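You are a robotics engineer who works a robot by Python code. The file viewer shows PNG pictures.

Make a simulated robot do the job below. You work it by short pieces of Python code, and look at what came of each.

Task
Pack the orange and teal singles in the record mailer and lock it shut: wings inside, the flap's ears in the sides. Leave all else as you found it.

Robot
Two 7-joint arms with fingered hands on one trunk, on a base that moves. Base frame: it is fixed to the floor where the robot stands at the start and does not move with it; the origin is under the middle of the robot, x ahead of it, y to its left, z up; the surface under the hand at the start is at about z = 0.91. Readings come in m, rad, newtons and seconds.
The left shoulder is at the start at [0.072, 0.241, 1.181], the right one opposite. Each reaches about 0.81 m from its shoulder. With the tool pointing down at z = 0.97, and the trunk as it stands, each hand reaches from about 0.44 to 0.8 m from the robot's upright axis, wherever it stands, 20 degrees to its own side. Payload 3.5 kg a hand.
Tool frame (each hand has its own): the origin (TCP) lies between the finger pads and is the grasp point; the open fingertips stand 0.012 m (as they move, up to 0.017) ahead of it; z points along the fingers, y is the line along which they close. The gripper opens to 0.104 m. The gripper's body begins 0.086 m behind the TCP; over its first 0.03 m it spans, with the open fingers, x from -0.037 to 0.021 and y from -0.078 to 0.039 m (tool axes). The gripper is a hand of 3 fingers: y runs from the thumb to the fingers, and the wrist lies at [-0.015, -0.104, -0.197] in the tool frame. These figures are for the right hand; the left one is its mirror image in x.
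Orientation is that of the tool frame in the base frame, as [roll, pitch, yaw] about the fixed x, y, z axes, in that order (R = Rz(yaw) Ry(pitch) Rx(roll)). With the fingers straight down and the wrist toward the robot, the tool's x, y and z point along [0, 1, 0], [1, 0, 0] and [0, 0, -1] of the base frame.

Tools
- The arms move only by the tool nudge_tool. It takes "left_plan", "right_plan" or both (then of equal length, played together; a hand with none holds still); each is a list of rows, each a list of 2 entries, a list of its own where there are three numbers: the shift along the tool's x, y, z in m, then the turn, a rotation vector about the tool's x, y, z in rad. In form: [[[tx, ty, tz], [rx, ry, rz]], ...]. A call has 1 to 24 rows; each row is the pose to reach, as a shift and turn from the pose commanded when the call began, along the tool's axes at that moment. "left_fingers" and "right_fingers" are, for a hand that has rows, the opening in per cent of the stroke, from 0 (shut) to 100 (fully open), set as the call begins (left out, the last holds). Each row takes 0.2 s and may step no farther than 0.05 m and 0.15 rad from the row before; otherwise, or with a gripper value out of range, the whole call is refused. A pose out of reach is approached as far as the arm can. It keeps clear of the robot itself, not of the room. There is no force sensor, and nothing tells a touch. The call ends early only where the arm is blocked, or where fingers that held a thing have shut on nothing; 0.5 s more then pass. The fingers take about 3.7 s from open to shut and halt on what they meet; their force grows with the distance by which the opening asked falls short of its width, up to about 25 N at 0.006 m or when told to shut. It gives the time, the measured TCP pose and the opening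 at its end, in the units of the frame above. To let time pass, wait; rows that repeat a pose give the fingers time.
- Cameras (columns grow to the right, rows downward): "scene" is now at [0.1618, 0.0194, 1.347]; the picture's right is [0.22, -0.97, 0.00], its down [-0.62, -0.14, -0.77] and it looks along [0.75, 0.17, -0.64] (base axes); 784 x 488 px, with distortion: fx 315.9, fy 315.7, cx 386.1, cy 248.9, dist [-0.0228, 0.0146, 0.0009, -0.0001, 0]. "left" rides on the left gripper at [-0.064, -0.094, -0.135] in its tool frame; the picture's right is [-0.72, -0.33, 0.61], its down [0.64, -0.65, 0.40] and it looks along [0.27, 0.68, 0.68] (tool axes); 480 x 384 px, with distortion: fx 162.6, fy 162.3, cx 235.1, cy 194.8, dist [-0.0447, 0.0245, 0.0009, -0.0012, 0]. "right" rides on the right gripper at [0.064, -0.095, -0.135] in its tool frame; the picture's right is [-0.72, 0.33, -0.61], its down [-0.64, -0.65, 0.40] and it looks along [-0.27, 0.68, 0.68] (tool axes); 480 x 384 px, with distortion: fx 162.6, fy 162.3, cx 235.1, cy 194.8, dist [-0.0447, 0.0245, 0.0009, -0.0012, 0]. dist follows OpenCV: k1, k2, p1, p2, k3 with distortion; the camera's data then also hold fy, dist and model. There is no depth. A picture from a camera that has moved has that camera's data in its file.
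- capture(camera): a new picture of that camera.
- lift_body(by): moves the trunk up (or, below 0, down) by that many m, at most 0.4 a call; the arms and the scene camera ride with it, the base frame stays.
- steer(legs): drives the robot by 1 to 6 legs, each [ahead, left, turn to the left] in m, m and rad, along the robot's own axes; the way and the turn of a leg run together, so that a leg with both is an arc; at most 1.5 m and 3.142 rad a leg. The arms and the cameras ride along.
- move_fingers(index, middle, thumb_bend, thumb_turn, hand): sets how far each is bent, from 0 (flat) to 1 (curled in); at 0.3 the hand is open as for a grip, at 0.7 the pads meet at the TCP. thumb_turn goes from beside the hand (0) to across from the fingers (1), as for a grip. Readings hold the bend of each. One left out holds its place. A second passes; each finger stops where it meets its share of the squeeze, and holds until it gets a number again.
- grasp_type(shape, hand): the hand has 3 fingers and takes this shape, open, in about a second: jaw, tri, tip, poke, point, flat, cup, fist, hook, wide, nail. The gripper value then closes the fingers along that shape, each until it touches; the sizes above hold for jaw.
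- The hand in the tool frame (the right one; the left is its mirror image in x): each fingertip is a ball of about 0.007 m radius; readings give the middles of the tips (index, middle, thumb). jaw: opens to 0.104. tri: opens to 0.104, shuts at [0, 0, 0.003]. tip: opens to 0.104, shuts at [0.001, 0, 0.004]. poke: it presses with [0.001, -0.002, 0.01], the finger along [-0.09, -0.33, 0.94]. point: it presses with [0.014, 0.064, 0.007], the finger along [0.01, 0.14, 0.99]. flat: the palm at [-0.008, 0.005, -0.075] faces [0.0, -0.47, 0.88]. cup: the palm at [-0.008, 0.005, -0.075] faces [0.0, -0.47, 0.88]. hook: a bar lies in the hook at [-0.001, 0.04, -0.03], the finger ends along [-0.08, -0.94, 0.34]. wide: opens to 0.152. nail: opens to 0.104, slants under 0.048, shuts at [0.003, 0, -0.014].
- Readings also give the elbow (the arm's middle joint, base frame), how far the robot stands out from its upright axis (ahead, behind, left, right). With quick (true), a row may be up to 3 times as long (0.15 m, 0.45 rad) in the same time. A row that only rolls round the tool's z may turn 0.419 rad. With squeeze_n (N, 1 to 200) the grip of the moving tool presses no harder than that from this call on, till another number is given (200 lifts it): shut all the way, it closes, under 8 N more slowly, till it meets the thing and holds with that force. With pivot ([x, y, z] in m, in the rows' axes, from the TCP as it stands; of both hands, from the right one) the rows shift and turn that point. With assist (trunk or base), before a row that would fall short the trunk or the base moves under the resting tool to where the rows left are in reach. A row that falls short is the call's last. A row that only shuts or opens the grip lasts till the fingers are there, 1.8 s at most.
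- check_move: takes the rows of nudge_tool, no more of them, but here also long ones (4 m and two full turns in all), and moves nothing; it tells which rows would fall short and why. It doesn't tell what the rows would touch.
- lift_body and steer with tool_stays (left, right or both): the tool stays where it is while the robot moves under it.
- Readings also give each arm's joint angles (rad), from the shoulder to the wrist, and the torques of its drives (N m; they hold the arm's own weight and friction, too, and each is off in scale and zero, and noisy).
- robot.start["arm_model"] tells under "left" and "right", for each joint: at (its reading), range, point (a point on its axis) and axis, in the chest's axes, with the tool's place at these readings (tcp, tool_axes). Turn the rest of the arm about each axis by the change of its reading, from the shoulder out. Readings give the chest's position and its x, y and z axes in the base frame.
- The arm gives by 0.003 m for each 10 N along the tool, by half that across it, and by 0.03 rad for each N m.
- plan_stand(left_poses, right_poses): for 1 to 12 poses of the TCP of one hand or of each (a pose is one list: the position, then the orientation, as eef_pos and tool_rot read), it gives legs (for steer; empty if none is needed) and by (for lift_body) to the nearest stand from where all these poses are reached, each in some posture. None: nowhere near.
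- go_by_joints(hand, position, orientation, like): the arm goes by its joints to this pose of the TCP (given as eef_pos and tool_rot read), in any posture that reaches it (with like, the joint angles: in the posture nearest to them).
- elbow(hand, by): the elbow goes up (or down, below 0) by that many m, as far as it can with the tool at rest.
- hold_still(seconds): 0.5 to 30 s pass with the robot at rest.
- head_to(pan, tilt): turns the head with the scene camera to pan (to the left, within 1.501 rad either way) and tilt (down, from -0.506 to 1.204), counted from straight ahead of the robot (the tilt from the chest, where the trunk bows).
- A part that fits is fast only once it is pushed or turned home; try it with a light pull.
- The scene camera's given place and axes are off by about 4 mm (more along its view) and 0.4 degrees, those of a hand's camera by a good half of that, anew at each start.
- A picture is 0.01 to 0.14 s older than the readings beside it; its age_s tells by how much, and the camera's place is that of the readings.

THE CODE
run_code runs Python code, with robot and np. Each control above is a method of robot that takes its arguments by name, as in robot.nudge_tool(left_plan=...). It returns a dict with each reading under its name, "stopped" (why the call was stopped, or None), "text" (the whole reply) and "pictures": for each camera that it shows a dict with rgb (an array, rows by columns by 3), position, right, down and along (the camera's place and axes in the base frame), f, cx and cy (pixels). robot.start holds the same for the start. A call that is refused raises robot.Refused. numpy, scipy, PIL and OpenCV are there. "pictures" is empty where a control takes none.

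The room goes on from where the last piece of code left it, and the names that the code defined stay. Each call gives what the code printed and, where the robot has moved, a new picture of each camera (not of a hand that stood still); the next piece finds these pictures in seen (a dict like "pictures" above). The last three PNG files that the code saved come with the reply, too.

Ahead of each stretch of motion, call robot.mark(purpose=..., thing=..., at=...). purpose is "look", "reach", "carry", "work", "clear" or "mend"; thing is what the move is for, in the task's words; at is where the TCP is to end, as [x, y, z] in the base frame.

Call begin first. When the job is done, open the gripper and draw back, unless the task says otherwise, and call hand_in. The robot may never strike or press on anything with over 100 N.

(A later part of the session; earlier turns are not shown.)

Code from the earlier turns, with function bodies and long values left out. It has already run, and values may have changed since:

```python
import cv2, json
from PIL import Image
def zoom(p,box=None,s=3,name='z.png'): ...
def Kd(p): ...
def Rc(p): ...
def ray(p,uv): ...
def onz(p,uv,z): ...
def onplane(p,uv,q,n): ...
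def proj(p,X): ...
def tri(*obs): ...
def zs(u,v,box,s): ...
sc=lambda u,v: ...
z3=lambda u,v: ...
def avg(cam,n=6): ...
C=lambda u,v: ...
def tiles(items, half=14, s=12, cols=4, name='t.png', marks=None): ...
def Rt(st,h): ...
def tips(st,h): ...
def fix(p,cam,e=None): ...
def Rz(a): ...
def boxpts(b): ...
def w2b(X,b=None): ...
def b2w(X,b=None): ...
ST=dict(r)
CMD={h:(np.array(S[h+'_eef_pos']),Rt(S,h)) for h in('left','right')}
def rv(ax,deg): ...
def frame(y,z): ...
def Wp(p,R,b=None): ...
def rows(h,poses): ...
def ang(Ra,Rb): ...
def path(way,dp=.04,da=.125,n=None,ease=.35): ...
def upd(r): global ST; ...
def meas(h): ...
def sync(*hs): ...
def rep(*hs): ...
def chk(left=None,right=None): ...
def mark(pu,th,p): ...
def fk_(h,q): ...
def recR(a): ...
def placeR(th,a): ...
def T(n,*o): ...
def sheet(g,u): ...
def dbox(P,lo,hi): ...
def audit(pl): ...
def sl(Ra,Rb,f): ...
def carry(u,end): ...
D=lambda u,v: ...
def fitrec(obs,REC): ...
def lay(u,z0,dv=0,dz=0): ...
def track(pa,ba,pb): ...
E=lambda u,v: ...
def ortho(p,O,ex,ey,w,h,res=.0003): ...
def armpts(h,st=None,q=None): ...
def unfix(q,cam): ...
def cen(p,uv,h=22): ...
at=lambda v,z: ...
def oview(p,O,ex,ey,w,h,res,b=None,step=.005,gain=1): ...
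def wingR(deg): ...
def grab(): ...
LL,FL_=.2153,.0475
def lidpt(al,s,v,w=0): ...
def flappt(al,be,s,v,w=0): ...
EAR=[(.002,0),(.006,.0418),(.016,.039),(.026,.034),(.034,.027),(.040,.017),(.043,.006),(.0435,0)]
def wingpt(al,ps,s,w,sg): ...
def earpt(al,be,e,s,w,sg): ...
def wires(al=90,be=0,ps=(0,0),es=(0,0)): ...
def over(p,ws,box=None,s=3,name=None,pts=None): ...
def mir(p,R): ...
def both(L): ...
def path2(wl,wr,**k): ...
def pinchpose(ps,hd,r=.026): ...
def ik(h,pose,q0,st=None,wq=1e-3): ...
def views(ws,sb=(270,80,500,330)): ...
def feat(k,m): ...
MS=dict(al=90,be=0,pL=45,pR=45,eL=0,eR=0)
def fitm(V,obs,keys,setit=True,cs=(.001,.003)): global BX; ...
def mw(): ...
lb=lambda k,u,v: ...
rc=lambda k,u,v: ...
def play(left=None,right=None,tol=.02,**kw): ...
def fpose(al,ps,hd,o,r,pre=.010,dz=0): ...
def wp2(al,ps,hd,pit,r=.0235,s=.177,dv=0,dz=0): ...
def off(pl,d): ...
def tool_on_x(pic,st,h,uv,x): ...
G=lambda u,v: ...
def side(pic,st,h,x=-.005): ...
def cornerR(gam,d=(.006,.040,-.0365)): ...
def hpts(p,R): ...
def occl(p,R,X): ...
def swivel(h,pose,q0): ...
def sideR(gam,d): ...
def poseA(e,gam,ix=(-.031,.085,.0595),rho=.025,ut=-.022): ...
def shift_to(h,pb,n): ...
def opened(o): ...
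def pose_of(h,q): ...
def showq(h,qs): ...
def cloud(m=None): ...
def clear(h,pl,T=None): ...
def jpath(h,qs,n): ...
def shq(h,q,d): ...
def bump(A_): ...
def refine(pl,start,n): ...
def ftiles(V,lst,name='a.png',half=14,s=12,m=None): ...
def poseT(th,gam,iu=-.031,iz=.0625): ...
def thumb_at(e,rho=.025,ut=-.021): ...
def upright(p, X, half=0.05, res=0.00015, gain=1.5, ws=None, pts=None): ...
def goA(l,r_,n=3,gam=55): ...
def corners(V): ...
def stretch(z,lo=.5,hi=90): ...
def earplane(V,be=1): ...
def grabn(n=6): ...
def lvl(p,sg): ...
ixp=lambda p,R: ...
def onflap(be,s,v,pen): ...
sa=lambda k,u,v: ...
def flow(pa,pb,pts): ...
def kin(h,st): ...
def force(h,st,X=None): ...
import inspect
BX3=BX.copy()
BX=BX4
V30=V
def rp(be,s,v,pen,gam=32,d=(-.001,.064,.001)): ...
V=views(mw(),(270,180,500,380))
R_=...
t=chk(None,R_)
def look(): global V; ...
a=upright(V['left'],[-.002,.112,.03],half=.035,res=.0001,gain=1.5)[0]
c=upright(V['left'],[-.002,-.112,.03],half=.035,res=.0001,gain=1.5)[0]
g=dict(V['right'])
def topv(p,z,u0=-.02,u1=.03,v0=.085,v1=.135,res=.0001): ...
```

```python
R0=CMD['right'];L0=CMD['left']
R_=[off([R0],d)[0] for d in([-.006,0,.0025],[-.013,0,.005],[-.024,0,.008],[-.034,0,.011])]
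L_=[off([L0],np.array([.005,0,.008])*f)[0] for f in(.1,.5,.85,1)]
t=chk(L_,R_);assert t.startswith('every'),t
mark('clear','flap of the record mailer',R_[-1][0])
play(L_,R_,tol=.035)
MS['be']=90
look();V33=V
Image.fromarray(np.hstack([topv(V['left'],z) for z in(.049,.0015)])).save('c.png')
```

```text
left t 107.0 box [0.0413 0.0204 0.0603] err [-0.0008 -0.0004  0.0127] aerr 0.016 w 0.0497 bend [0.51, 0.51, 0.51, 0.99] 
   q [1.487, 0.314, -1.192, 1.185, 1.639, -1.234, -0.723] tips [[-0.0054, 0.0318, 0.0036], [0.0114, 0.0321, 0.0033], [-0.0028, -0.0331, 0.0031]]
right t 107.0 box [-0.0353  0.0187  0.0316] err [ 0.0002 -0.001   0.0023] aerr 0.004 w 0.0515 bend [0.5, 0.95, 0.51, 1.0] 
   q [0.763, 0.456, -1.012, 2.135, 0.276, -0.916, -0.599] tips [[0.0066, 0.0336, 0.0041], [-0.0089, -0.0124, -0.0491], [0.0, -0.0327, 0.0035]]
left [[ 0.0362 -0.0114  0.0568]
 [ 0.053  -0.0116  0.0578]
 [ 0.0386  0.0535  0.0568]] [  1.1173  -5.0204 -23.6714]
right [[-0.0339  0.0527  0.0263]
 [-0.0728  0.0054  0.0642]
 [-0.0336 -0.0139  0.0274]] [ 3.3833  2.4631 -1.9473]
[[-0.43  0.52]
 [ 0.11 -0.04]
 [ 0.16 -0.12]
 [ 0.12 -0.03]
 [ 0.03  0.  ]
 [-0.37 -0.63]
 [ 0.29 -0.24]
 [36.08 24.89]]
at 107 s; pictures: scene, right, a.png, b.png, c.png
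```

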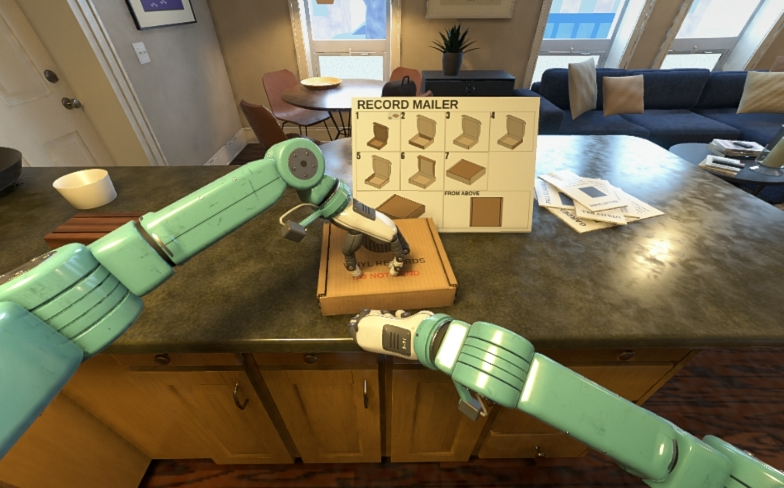

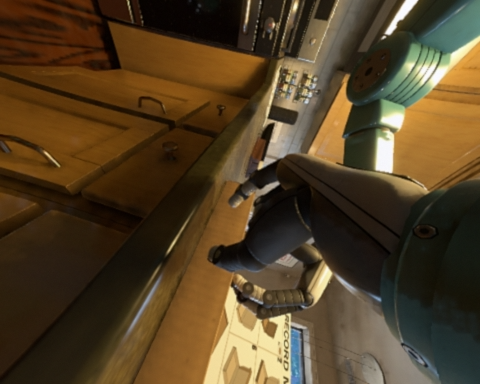

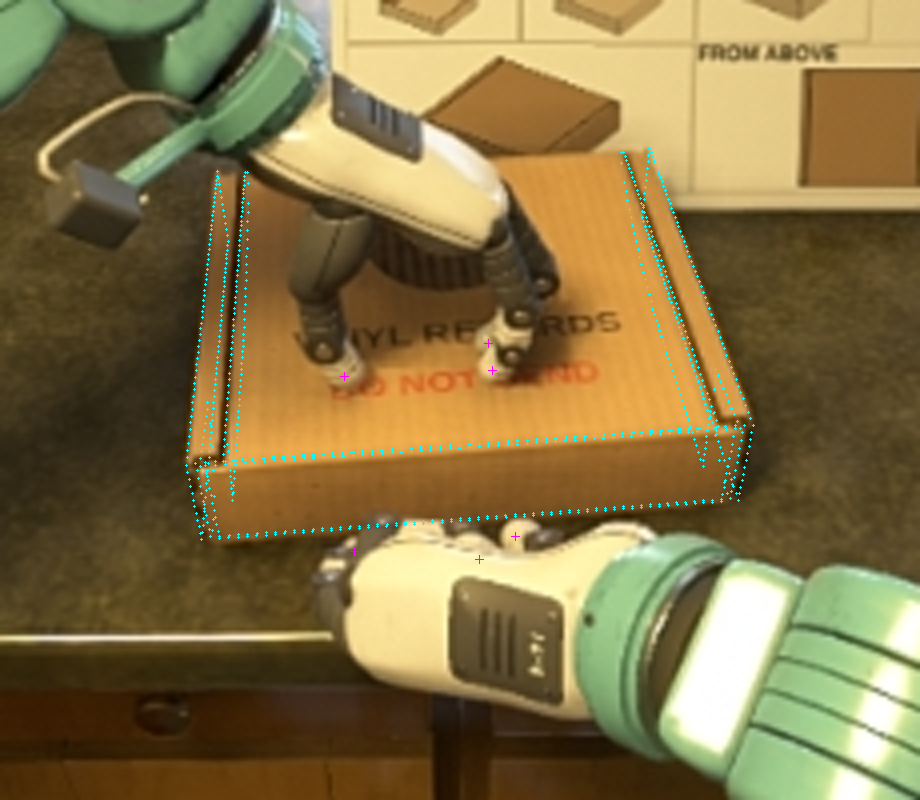

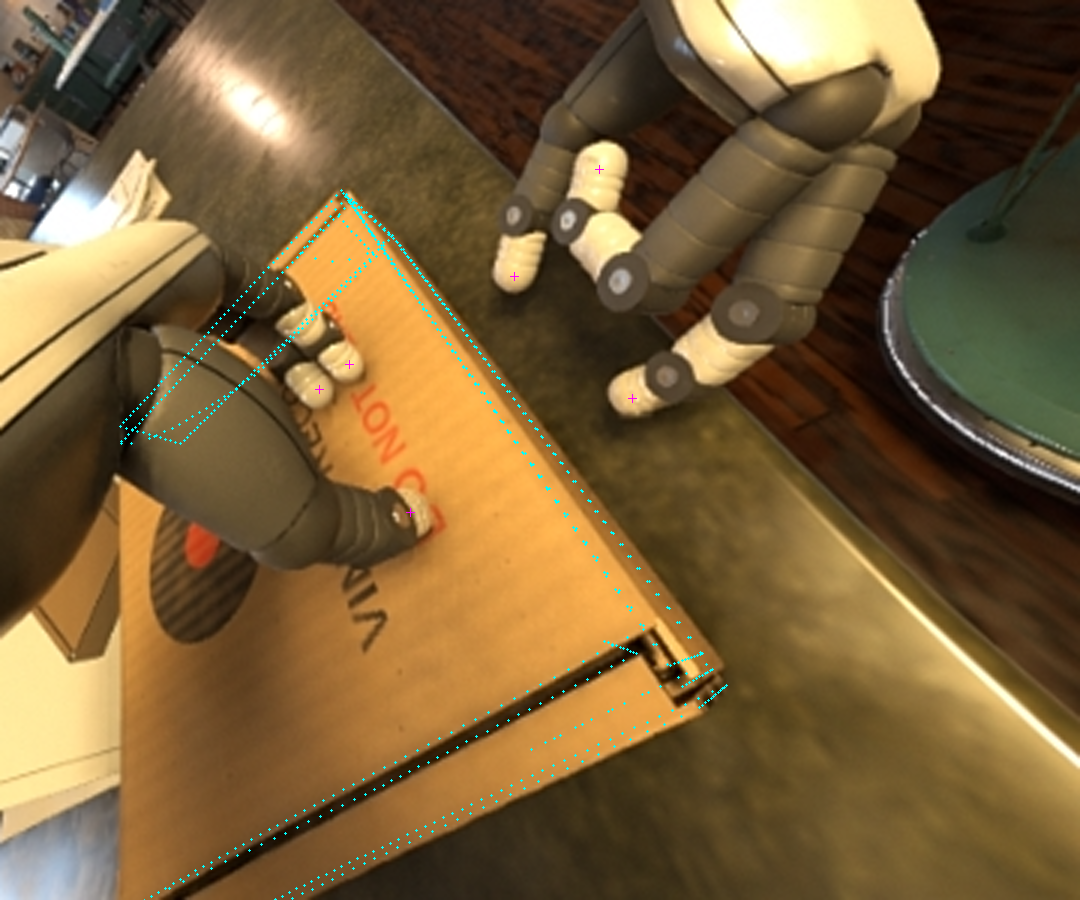

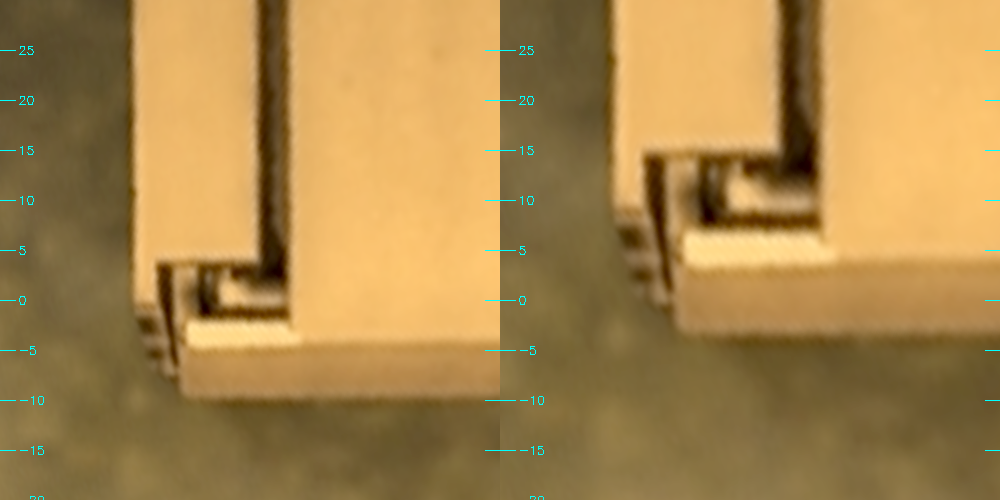

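```python
R0=CMD['right'];L0=CMD['left']
L1=off([L0],[-.001,0,.018])[0]
Lend=Wp([-.04,.19,.16],sideR(80,(0,1,0)),BX3)
Rend=Wp(*mir([-.05,.17,.14],sideR(62,(0,1,0))),BX3)
L_=[L1]+path([L1,off([L0],[-.012,.02,.06])[0],Lend],n=9)
R_=path([R0,off([R0],[-.02,-.025,.04])[0],Rend],n=10)
print(clear('left',L_).T,clear('right',R_).T)
t=chk(L_,R_);print(t);assert t.startswith('every'),t
mark('clear','record mailer, locked shut',Lend[0])
play(L_,R_,left_fingers=100,right_fingers=100)
look();V34=V
```

```text
[[0.0044 0.0226 0.0461 0.0624 0.0757 0.0867 0.0947 0.1013 0.1087 0.1137]
 [0.0529 0.0712 0.0948 0.1111 0.1242 0.1341 0.141  0.1452 0.1469 0.147 ]] [[0.0262 0.0442 0.0592 0.0721 0.0837 0.0925 0.0987 0.1022 0.1042 0.1056]
 [0.0321 0.0537 0.0719 0.0881 0.1019 0.1121 0.1191 0.124  0.1268 0.1279]]
every row is in reach
left fingertips at the last pose, as now bent (base frame): [[0.367, 0.212, 1.067], [0.382, 0.219, 1.07], [0.342, 0.272, 1.066]]
right fingertips at the last pose, as now bent (base frame): [[0.462, -0.068, 1.047], [0.466, -0.118, 1.099], [0.487, -0.13, 1.048]]
left t 110.1 box [-0.0358  0.1935  0.1599] err [-0.002  -0.0004 -0.0001] aerr 0.003 w 0.1012 bend [0.3, 0.3, 0.3, 0.97] 
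   q [1.501, 0.96, -0.995, 1.855, 1.829, -1.333, -0.654] tips [[-0.0058, 0.0589, 0.0029], [0.0113, 0.0588, 0.003], [0.0, -0.0612, 0.0022]]
right t 110.1 box [-0.0755 -0.1643  0.1408] err [-0.0003 -0.0004  0.0008] aerr 0.004 w 0.0967 bend [0.3, 0.3, 0.34, 0.98] 
   q [1.089, 0.939, -0.618, 2.176, 1.443, -1.271, -0.623] tips [[0.0061, 0.0581, 0.0033], [-0.0111, 0.0589, 0.0043], [-0.0013, -0.06, -0.0001]]
left [[-0.0412  0.1345  0.1583]
 [-0.0243  0.1346  0.1611]
 [-0.0353  0.2545  0.1554]] [ 0.1189 -0.0725 -0.3542]
right [[-0.0702 -0.106   0.1386]
 [-0.0546 -0.1081  0.1458]
 [-0.0838 -0.2236  0.1379]] [-0.2084 -0.7238  0.7242]
[[  -2.23    0.58]
 [   0.66   -1.02]
 [   0.44   -1.35]
 [   0.9    -0.64]
 [   0.15   -0.65]
 [-157.45   25.96]
 [   1.12  -18.06]
 [   8.25  -18.67]]
at 111 s; pictures: scene, right, left, a.png, b.png, c.png
```

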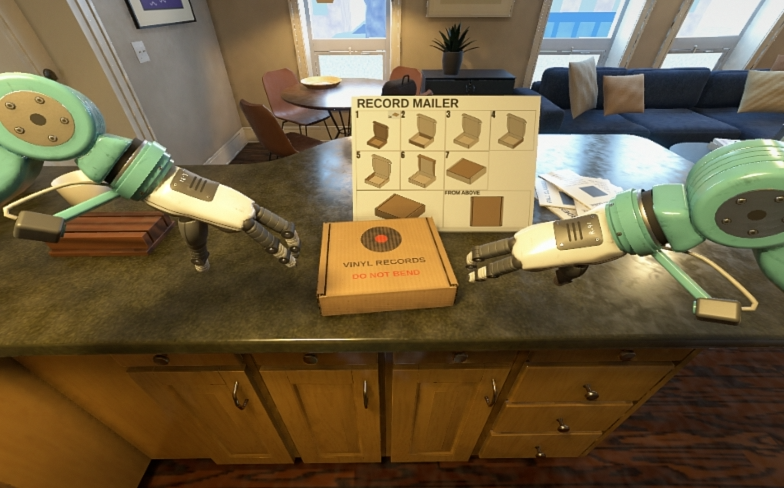

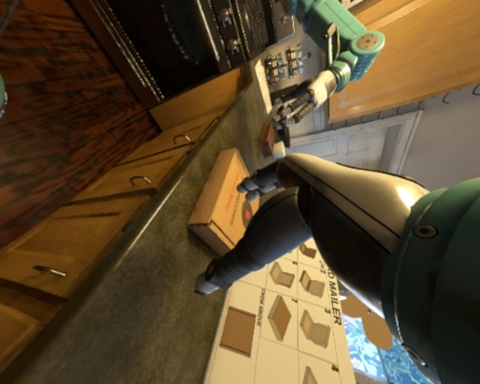

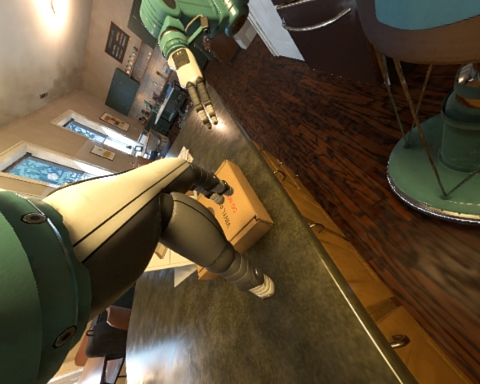

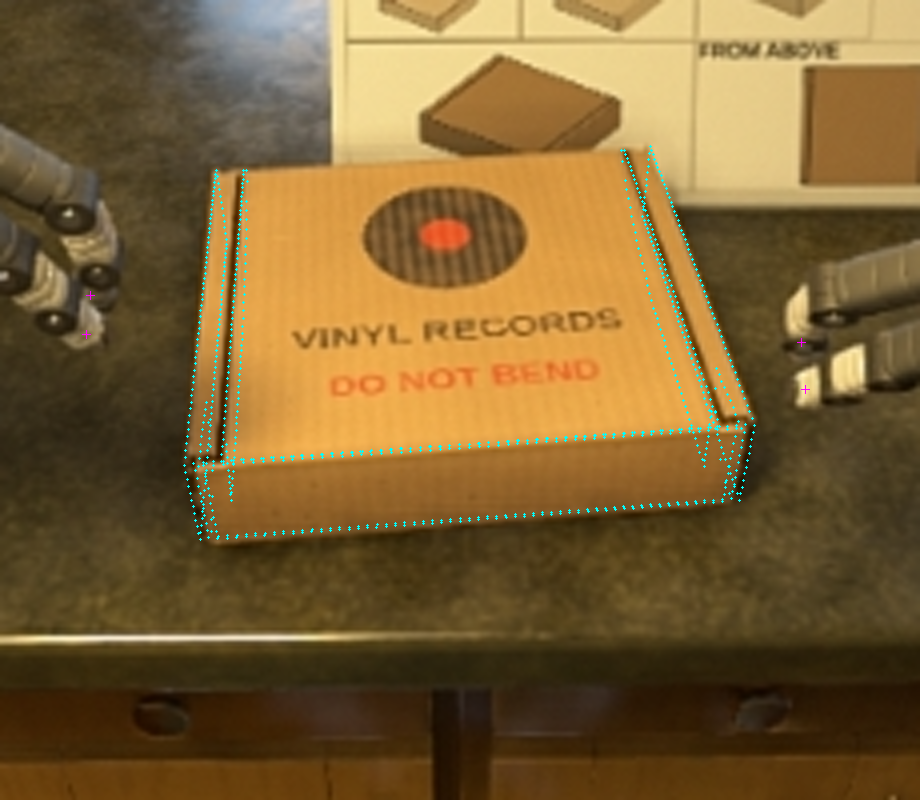

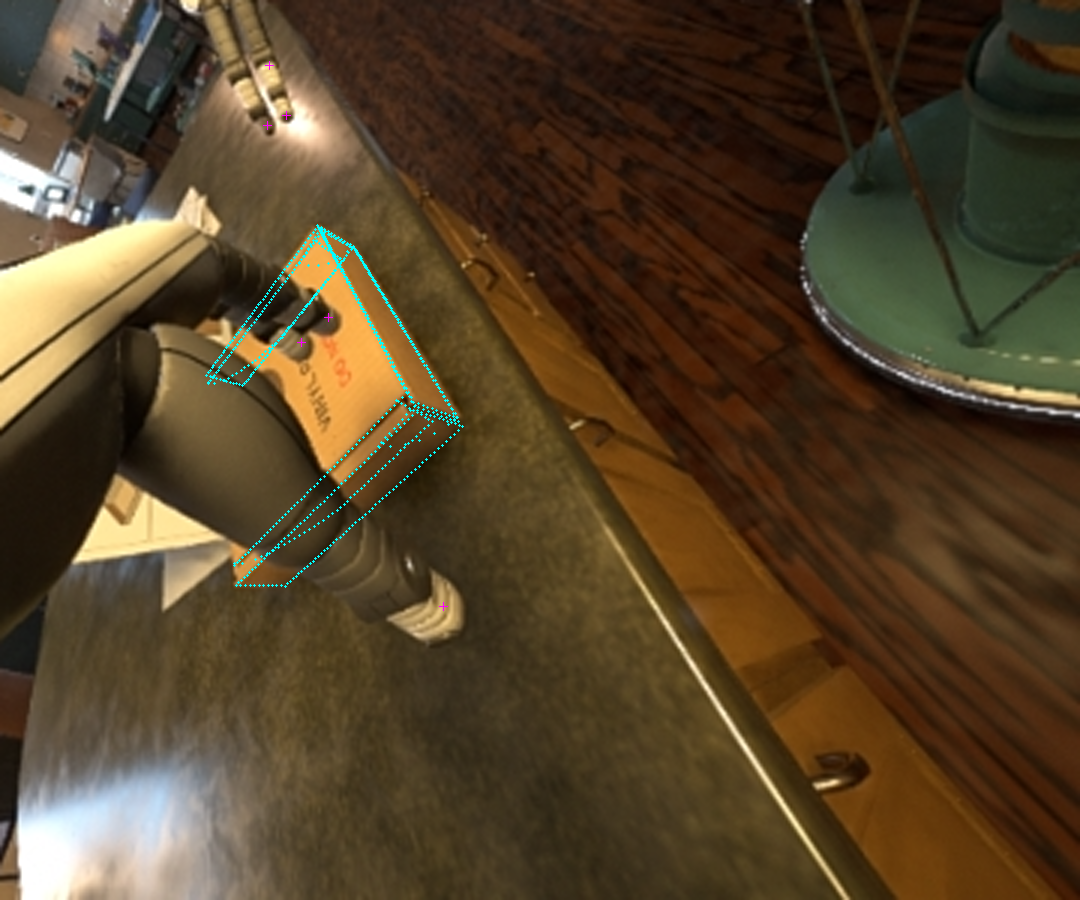

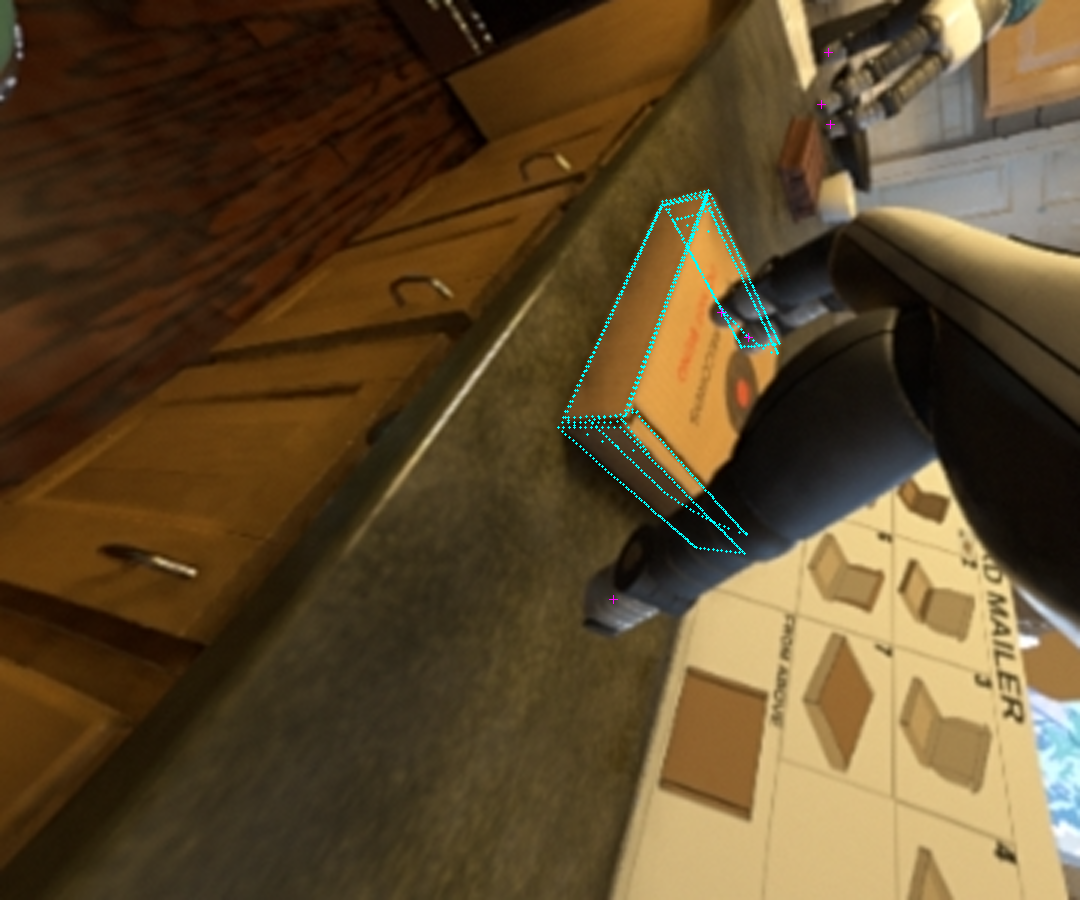

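```python
upd(robot.hold_still(seconds=3))
V=grab()
print(flow(V34['scene'],V['scene'],[(487,212),(512,130),(590,190),(432,218),(456,285),(320,295),(323,315),(453,305),(385,275),(381,239)]))
print(flow(V34['right'],V['right'],[(189,224),(209,222),(222,152),(224,195)]),flow(V34['left'],V['left'],[(272,224),(256,217),(237,167)]))
a=upright(V['left'],[.01,.112,.03],half=.06,res=.00018,gain=1.8)[0]
c=upright(V['right'],[.01,-.112,.03],half=.06,res=.00018,gain=1.8)[0]
Image.fromarray(np.hstack([a,c])).save('a.png')
zoom(V['scene'],(290,85,560,335),4,'b.png')
Image.fromarray(np.vstack([np.asarray(robot.start['pictures']['scene']['rgb']).astype(np.uint8),np.asarray(V['scene']['rgb']).astype(np.uint8)])).save('c.png')
```

```text
[[ 0.1  -0.23]
 [ 0.02 -0.01]
 [ 0.01 -0.  ]
 [ 0.01 -0.03]
 [ 0.02  0.01]
 [ 0.01 -0.02]
 [-0.    0.01]
 [ 0.02 -0.01]
 [ 0.01  0.02]
 [ 0.01 -0.01]]
[[ 0.03  0.16]
 [-0.15 -0.01]
 [-0.27 -0.2 ]
 [-0.23 -0.11]] [[ 0.1   0.17]
 [ 0.12  0.01]
 [ 0.31 -0.11]]
at 118 s; pictures: scene, a.png, b.png, c.png
```

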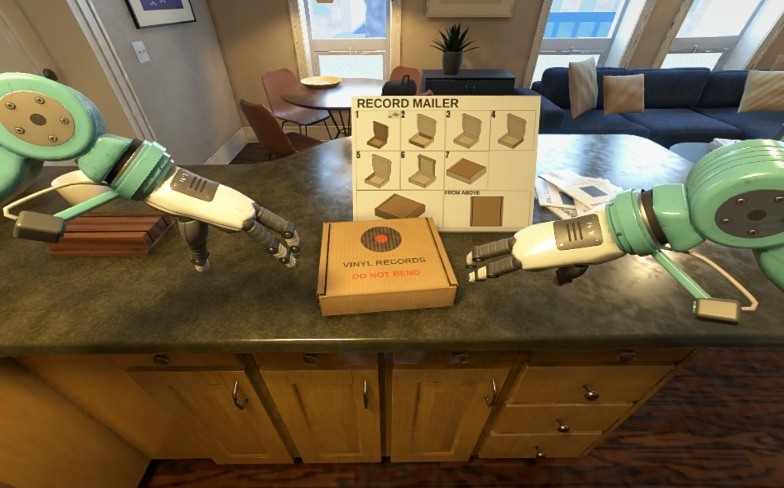

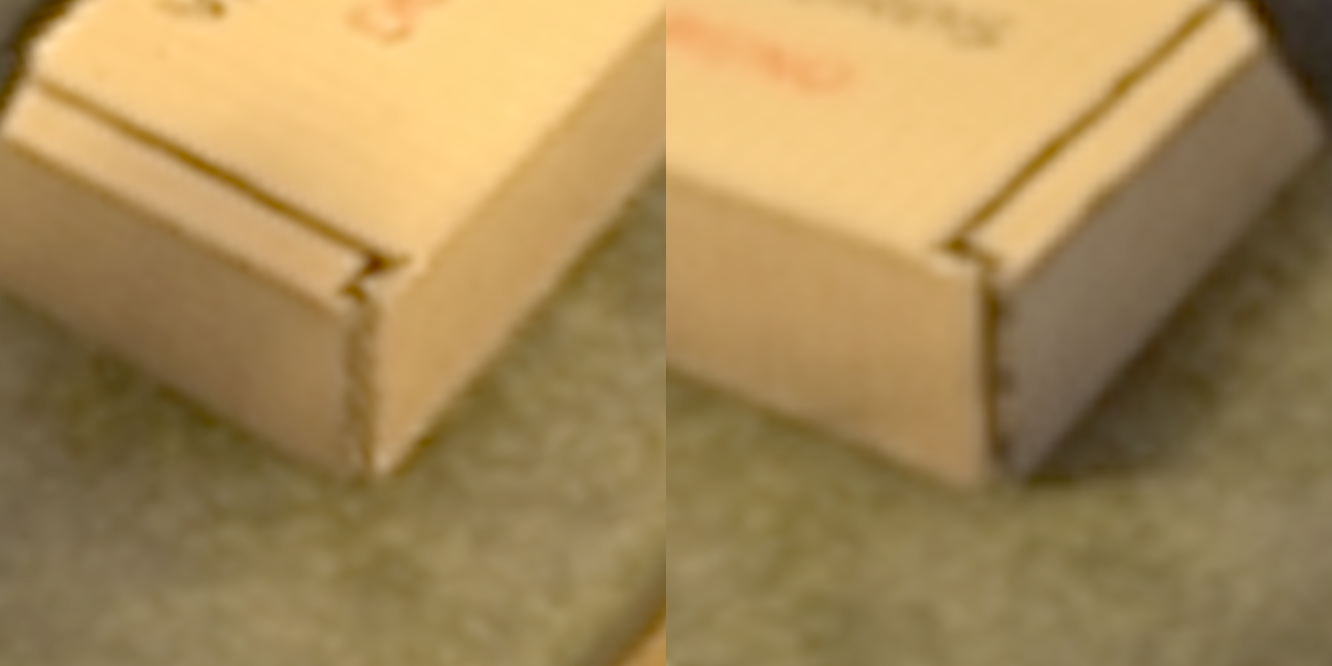

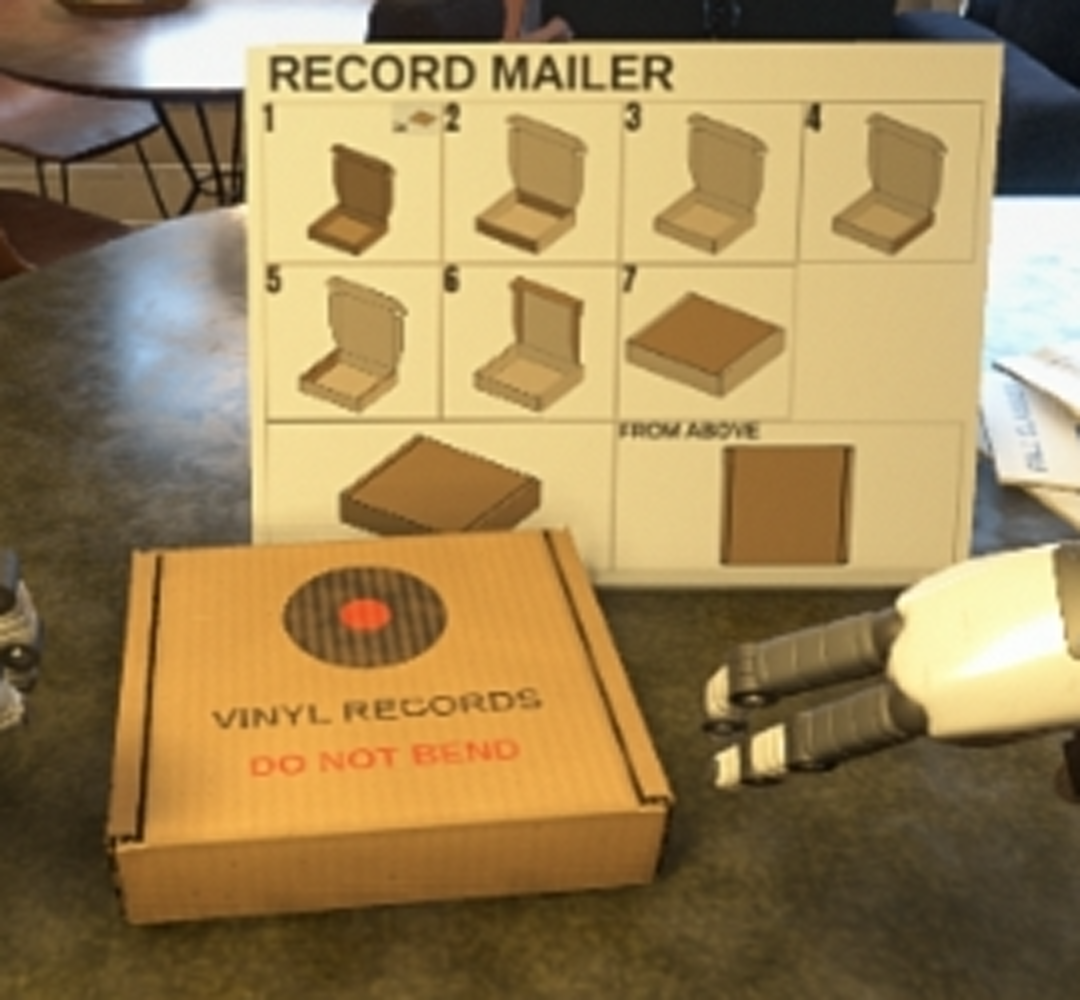

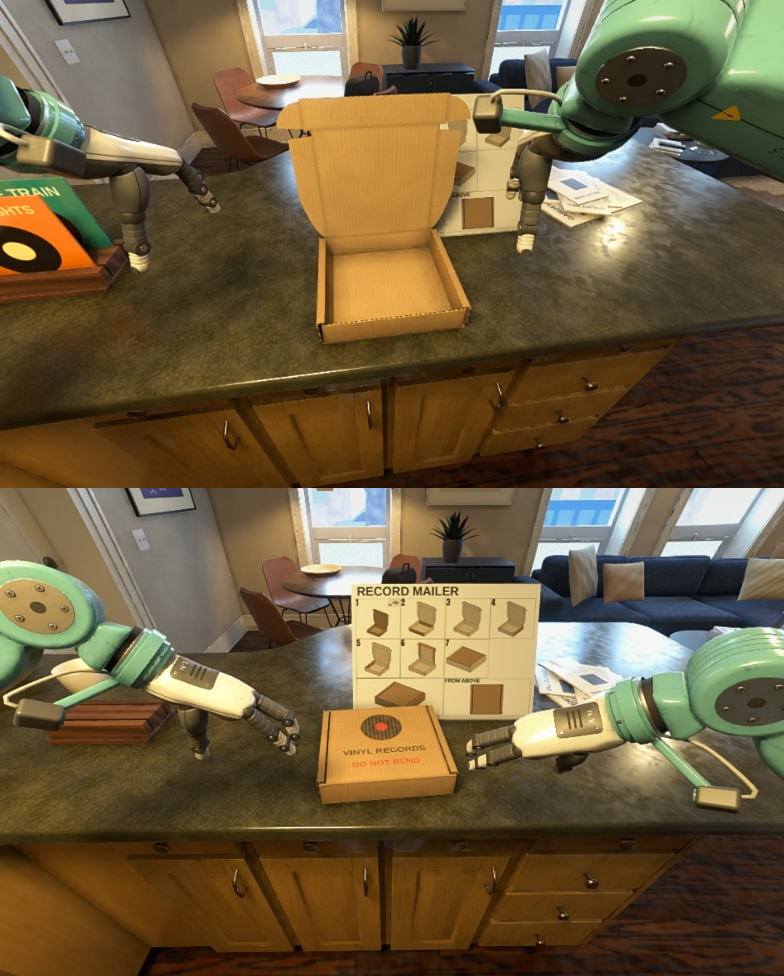

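```python
def hit(p,uv,z):
    K=np.array([[p['f'],0,p['cx']],[0,p['fy'],p['cy']],[0,0,1.]]);x=cv2.undistortPoints(np.array([[uv]],float),K,np.array(p['dist'],float))[0,0]
    d=Rc(p)@np.r_[x,1];c=np.array(p['position']);return c+d*(z-c[2])/d[2]
S0=fix(robot.start['pictures']['scene'],'scene')
for n,a,c,z in(('mailer front top L',(317,324),(317.5,294.5),.048),('mailer front top R',(470,307),(457.5,283.5),.048),('card foot R',(519,231),(531.5,231.5),0),('rack front R',(106,293),(144,253),0)):
    A,B=hit(S0,a,BX[3]+z),hit(V['scene'],c,BX[3]+z);print(n,A,B,np.linalg.norm(A-B).round(3))
```

```text
mailer front top L [0.4225 0.1898 0.9594] [0.424  0.1896 0.9594] 0.002
mailer front top R [ 0.5073 -0.0335  0.9594] [ 0.5303 -0.0245  0.9594] 0.025
card foot R [ 0.8066 -0.1462  0.9114] [ 0.8129 -0.1556  0.9114] 0.011
rack front R [0.4313 0.6244 0.9114] [0.4359 0.6379 0.9114] 0.014
at 118 s; pictures: none, as the robot has not moved
```

Request:
hand_in()

```text
Handed in.
```

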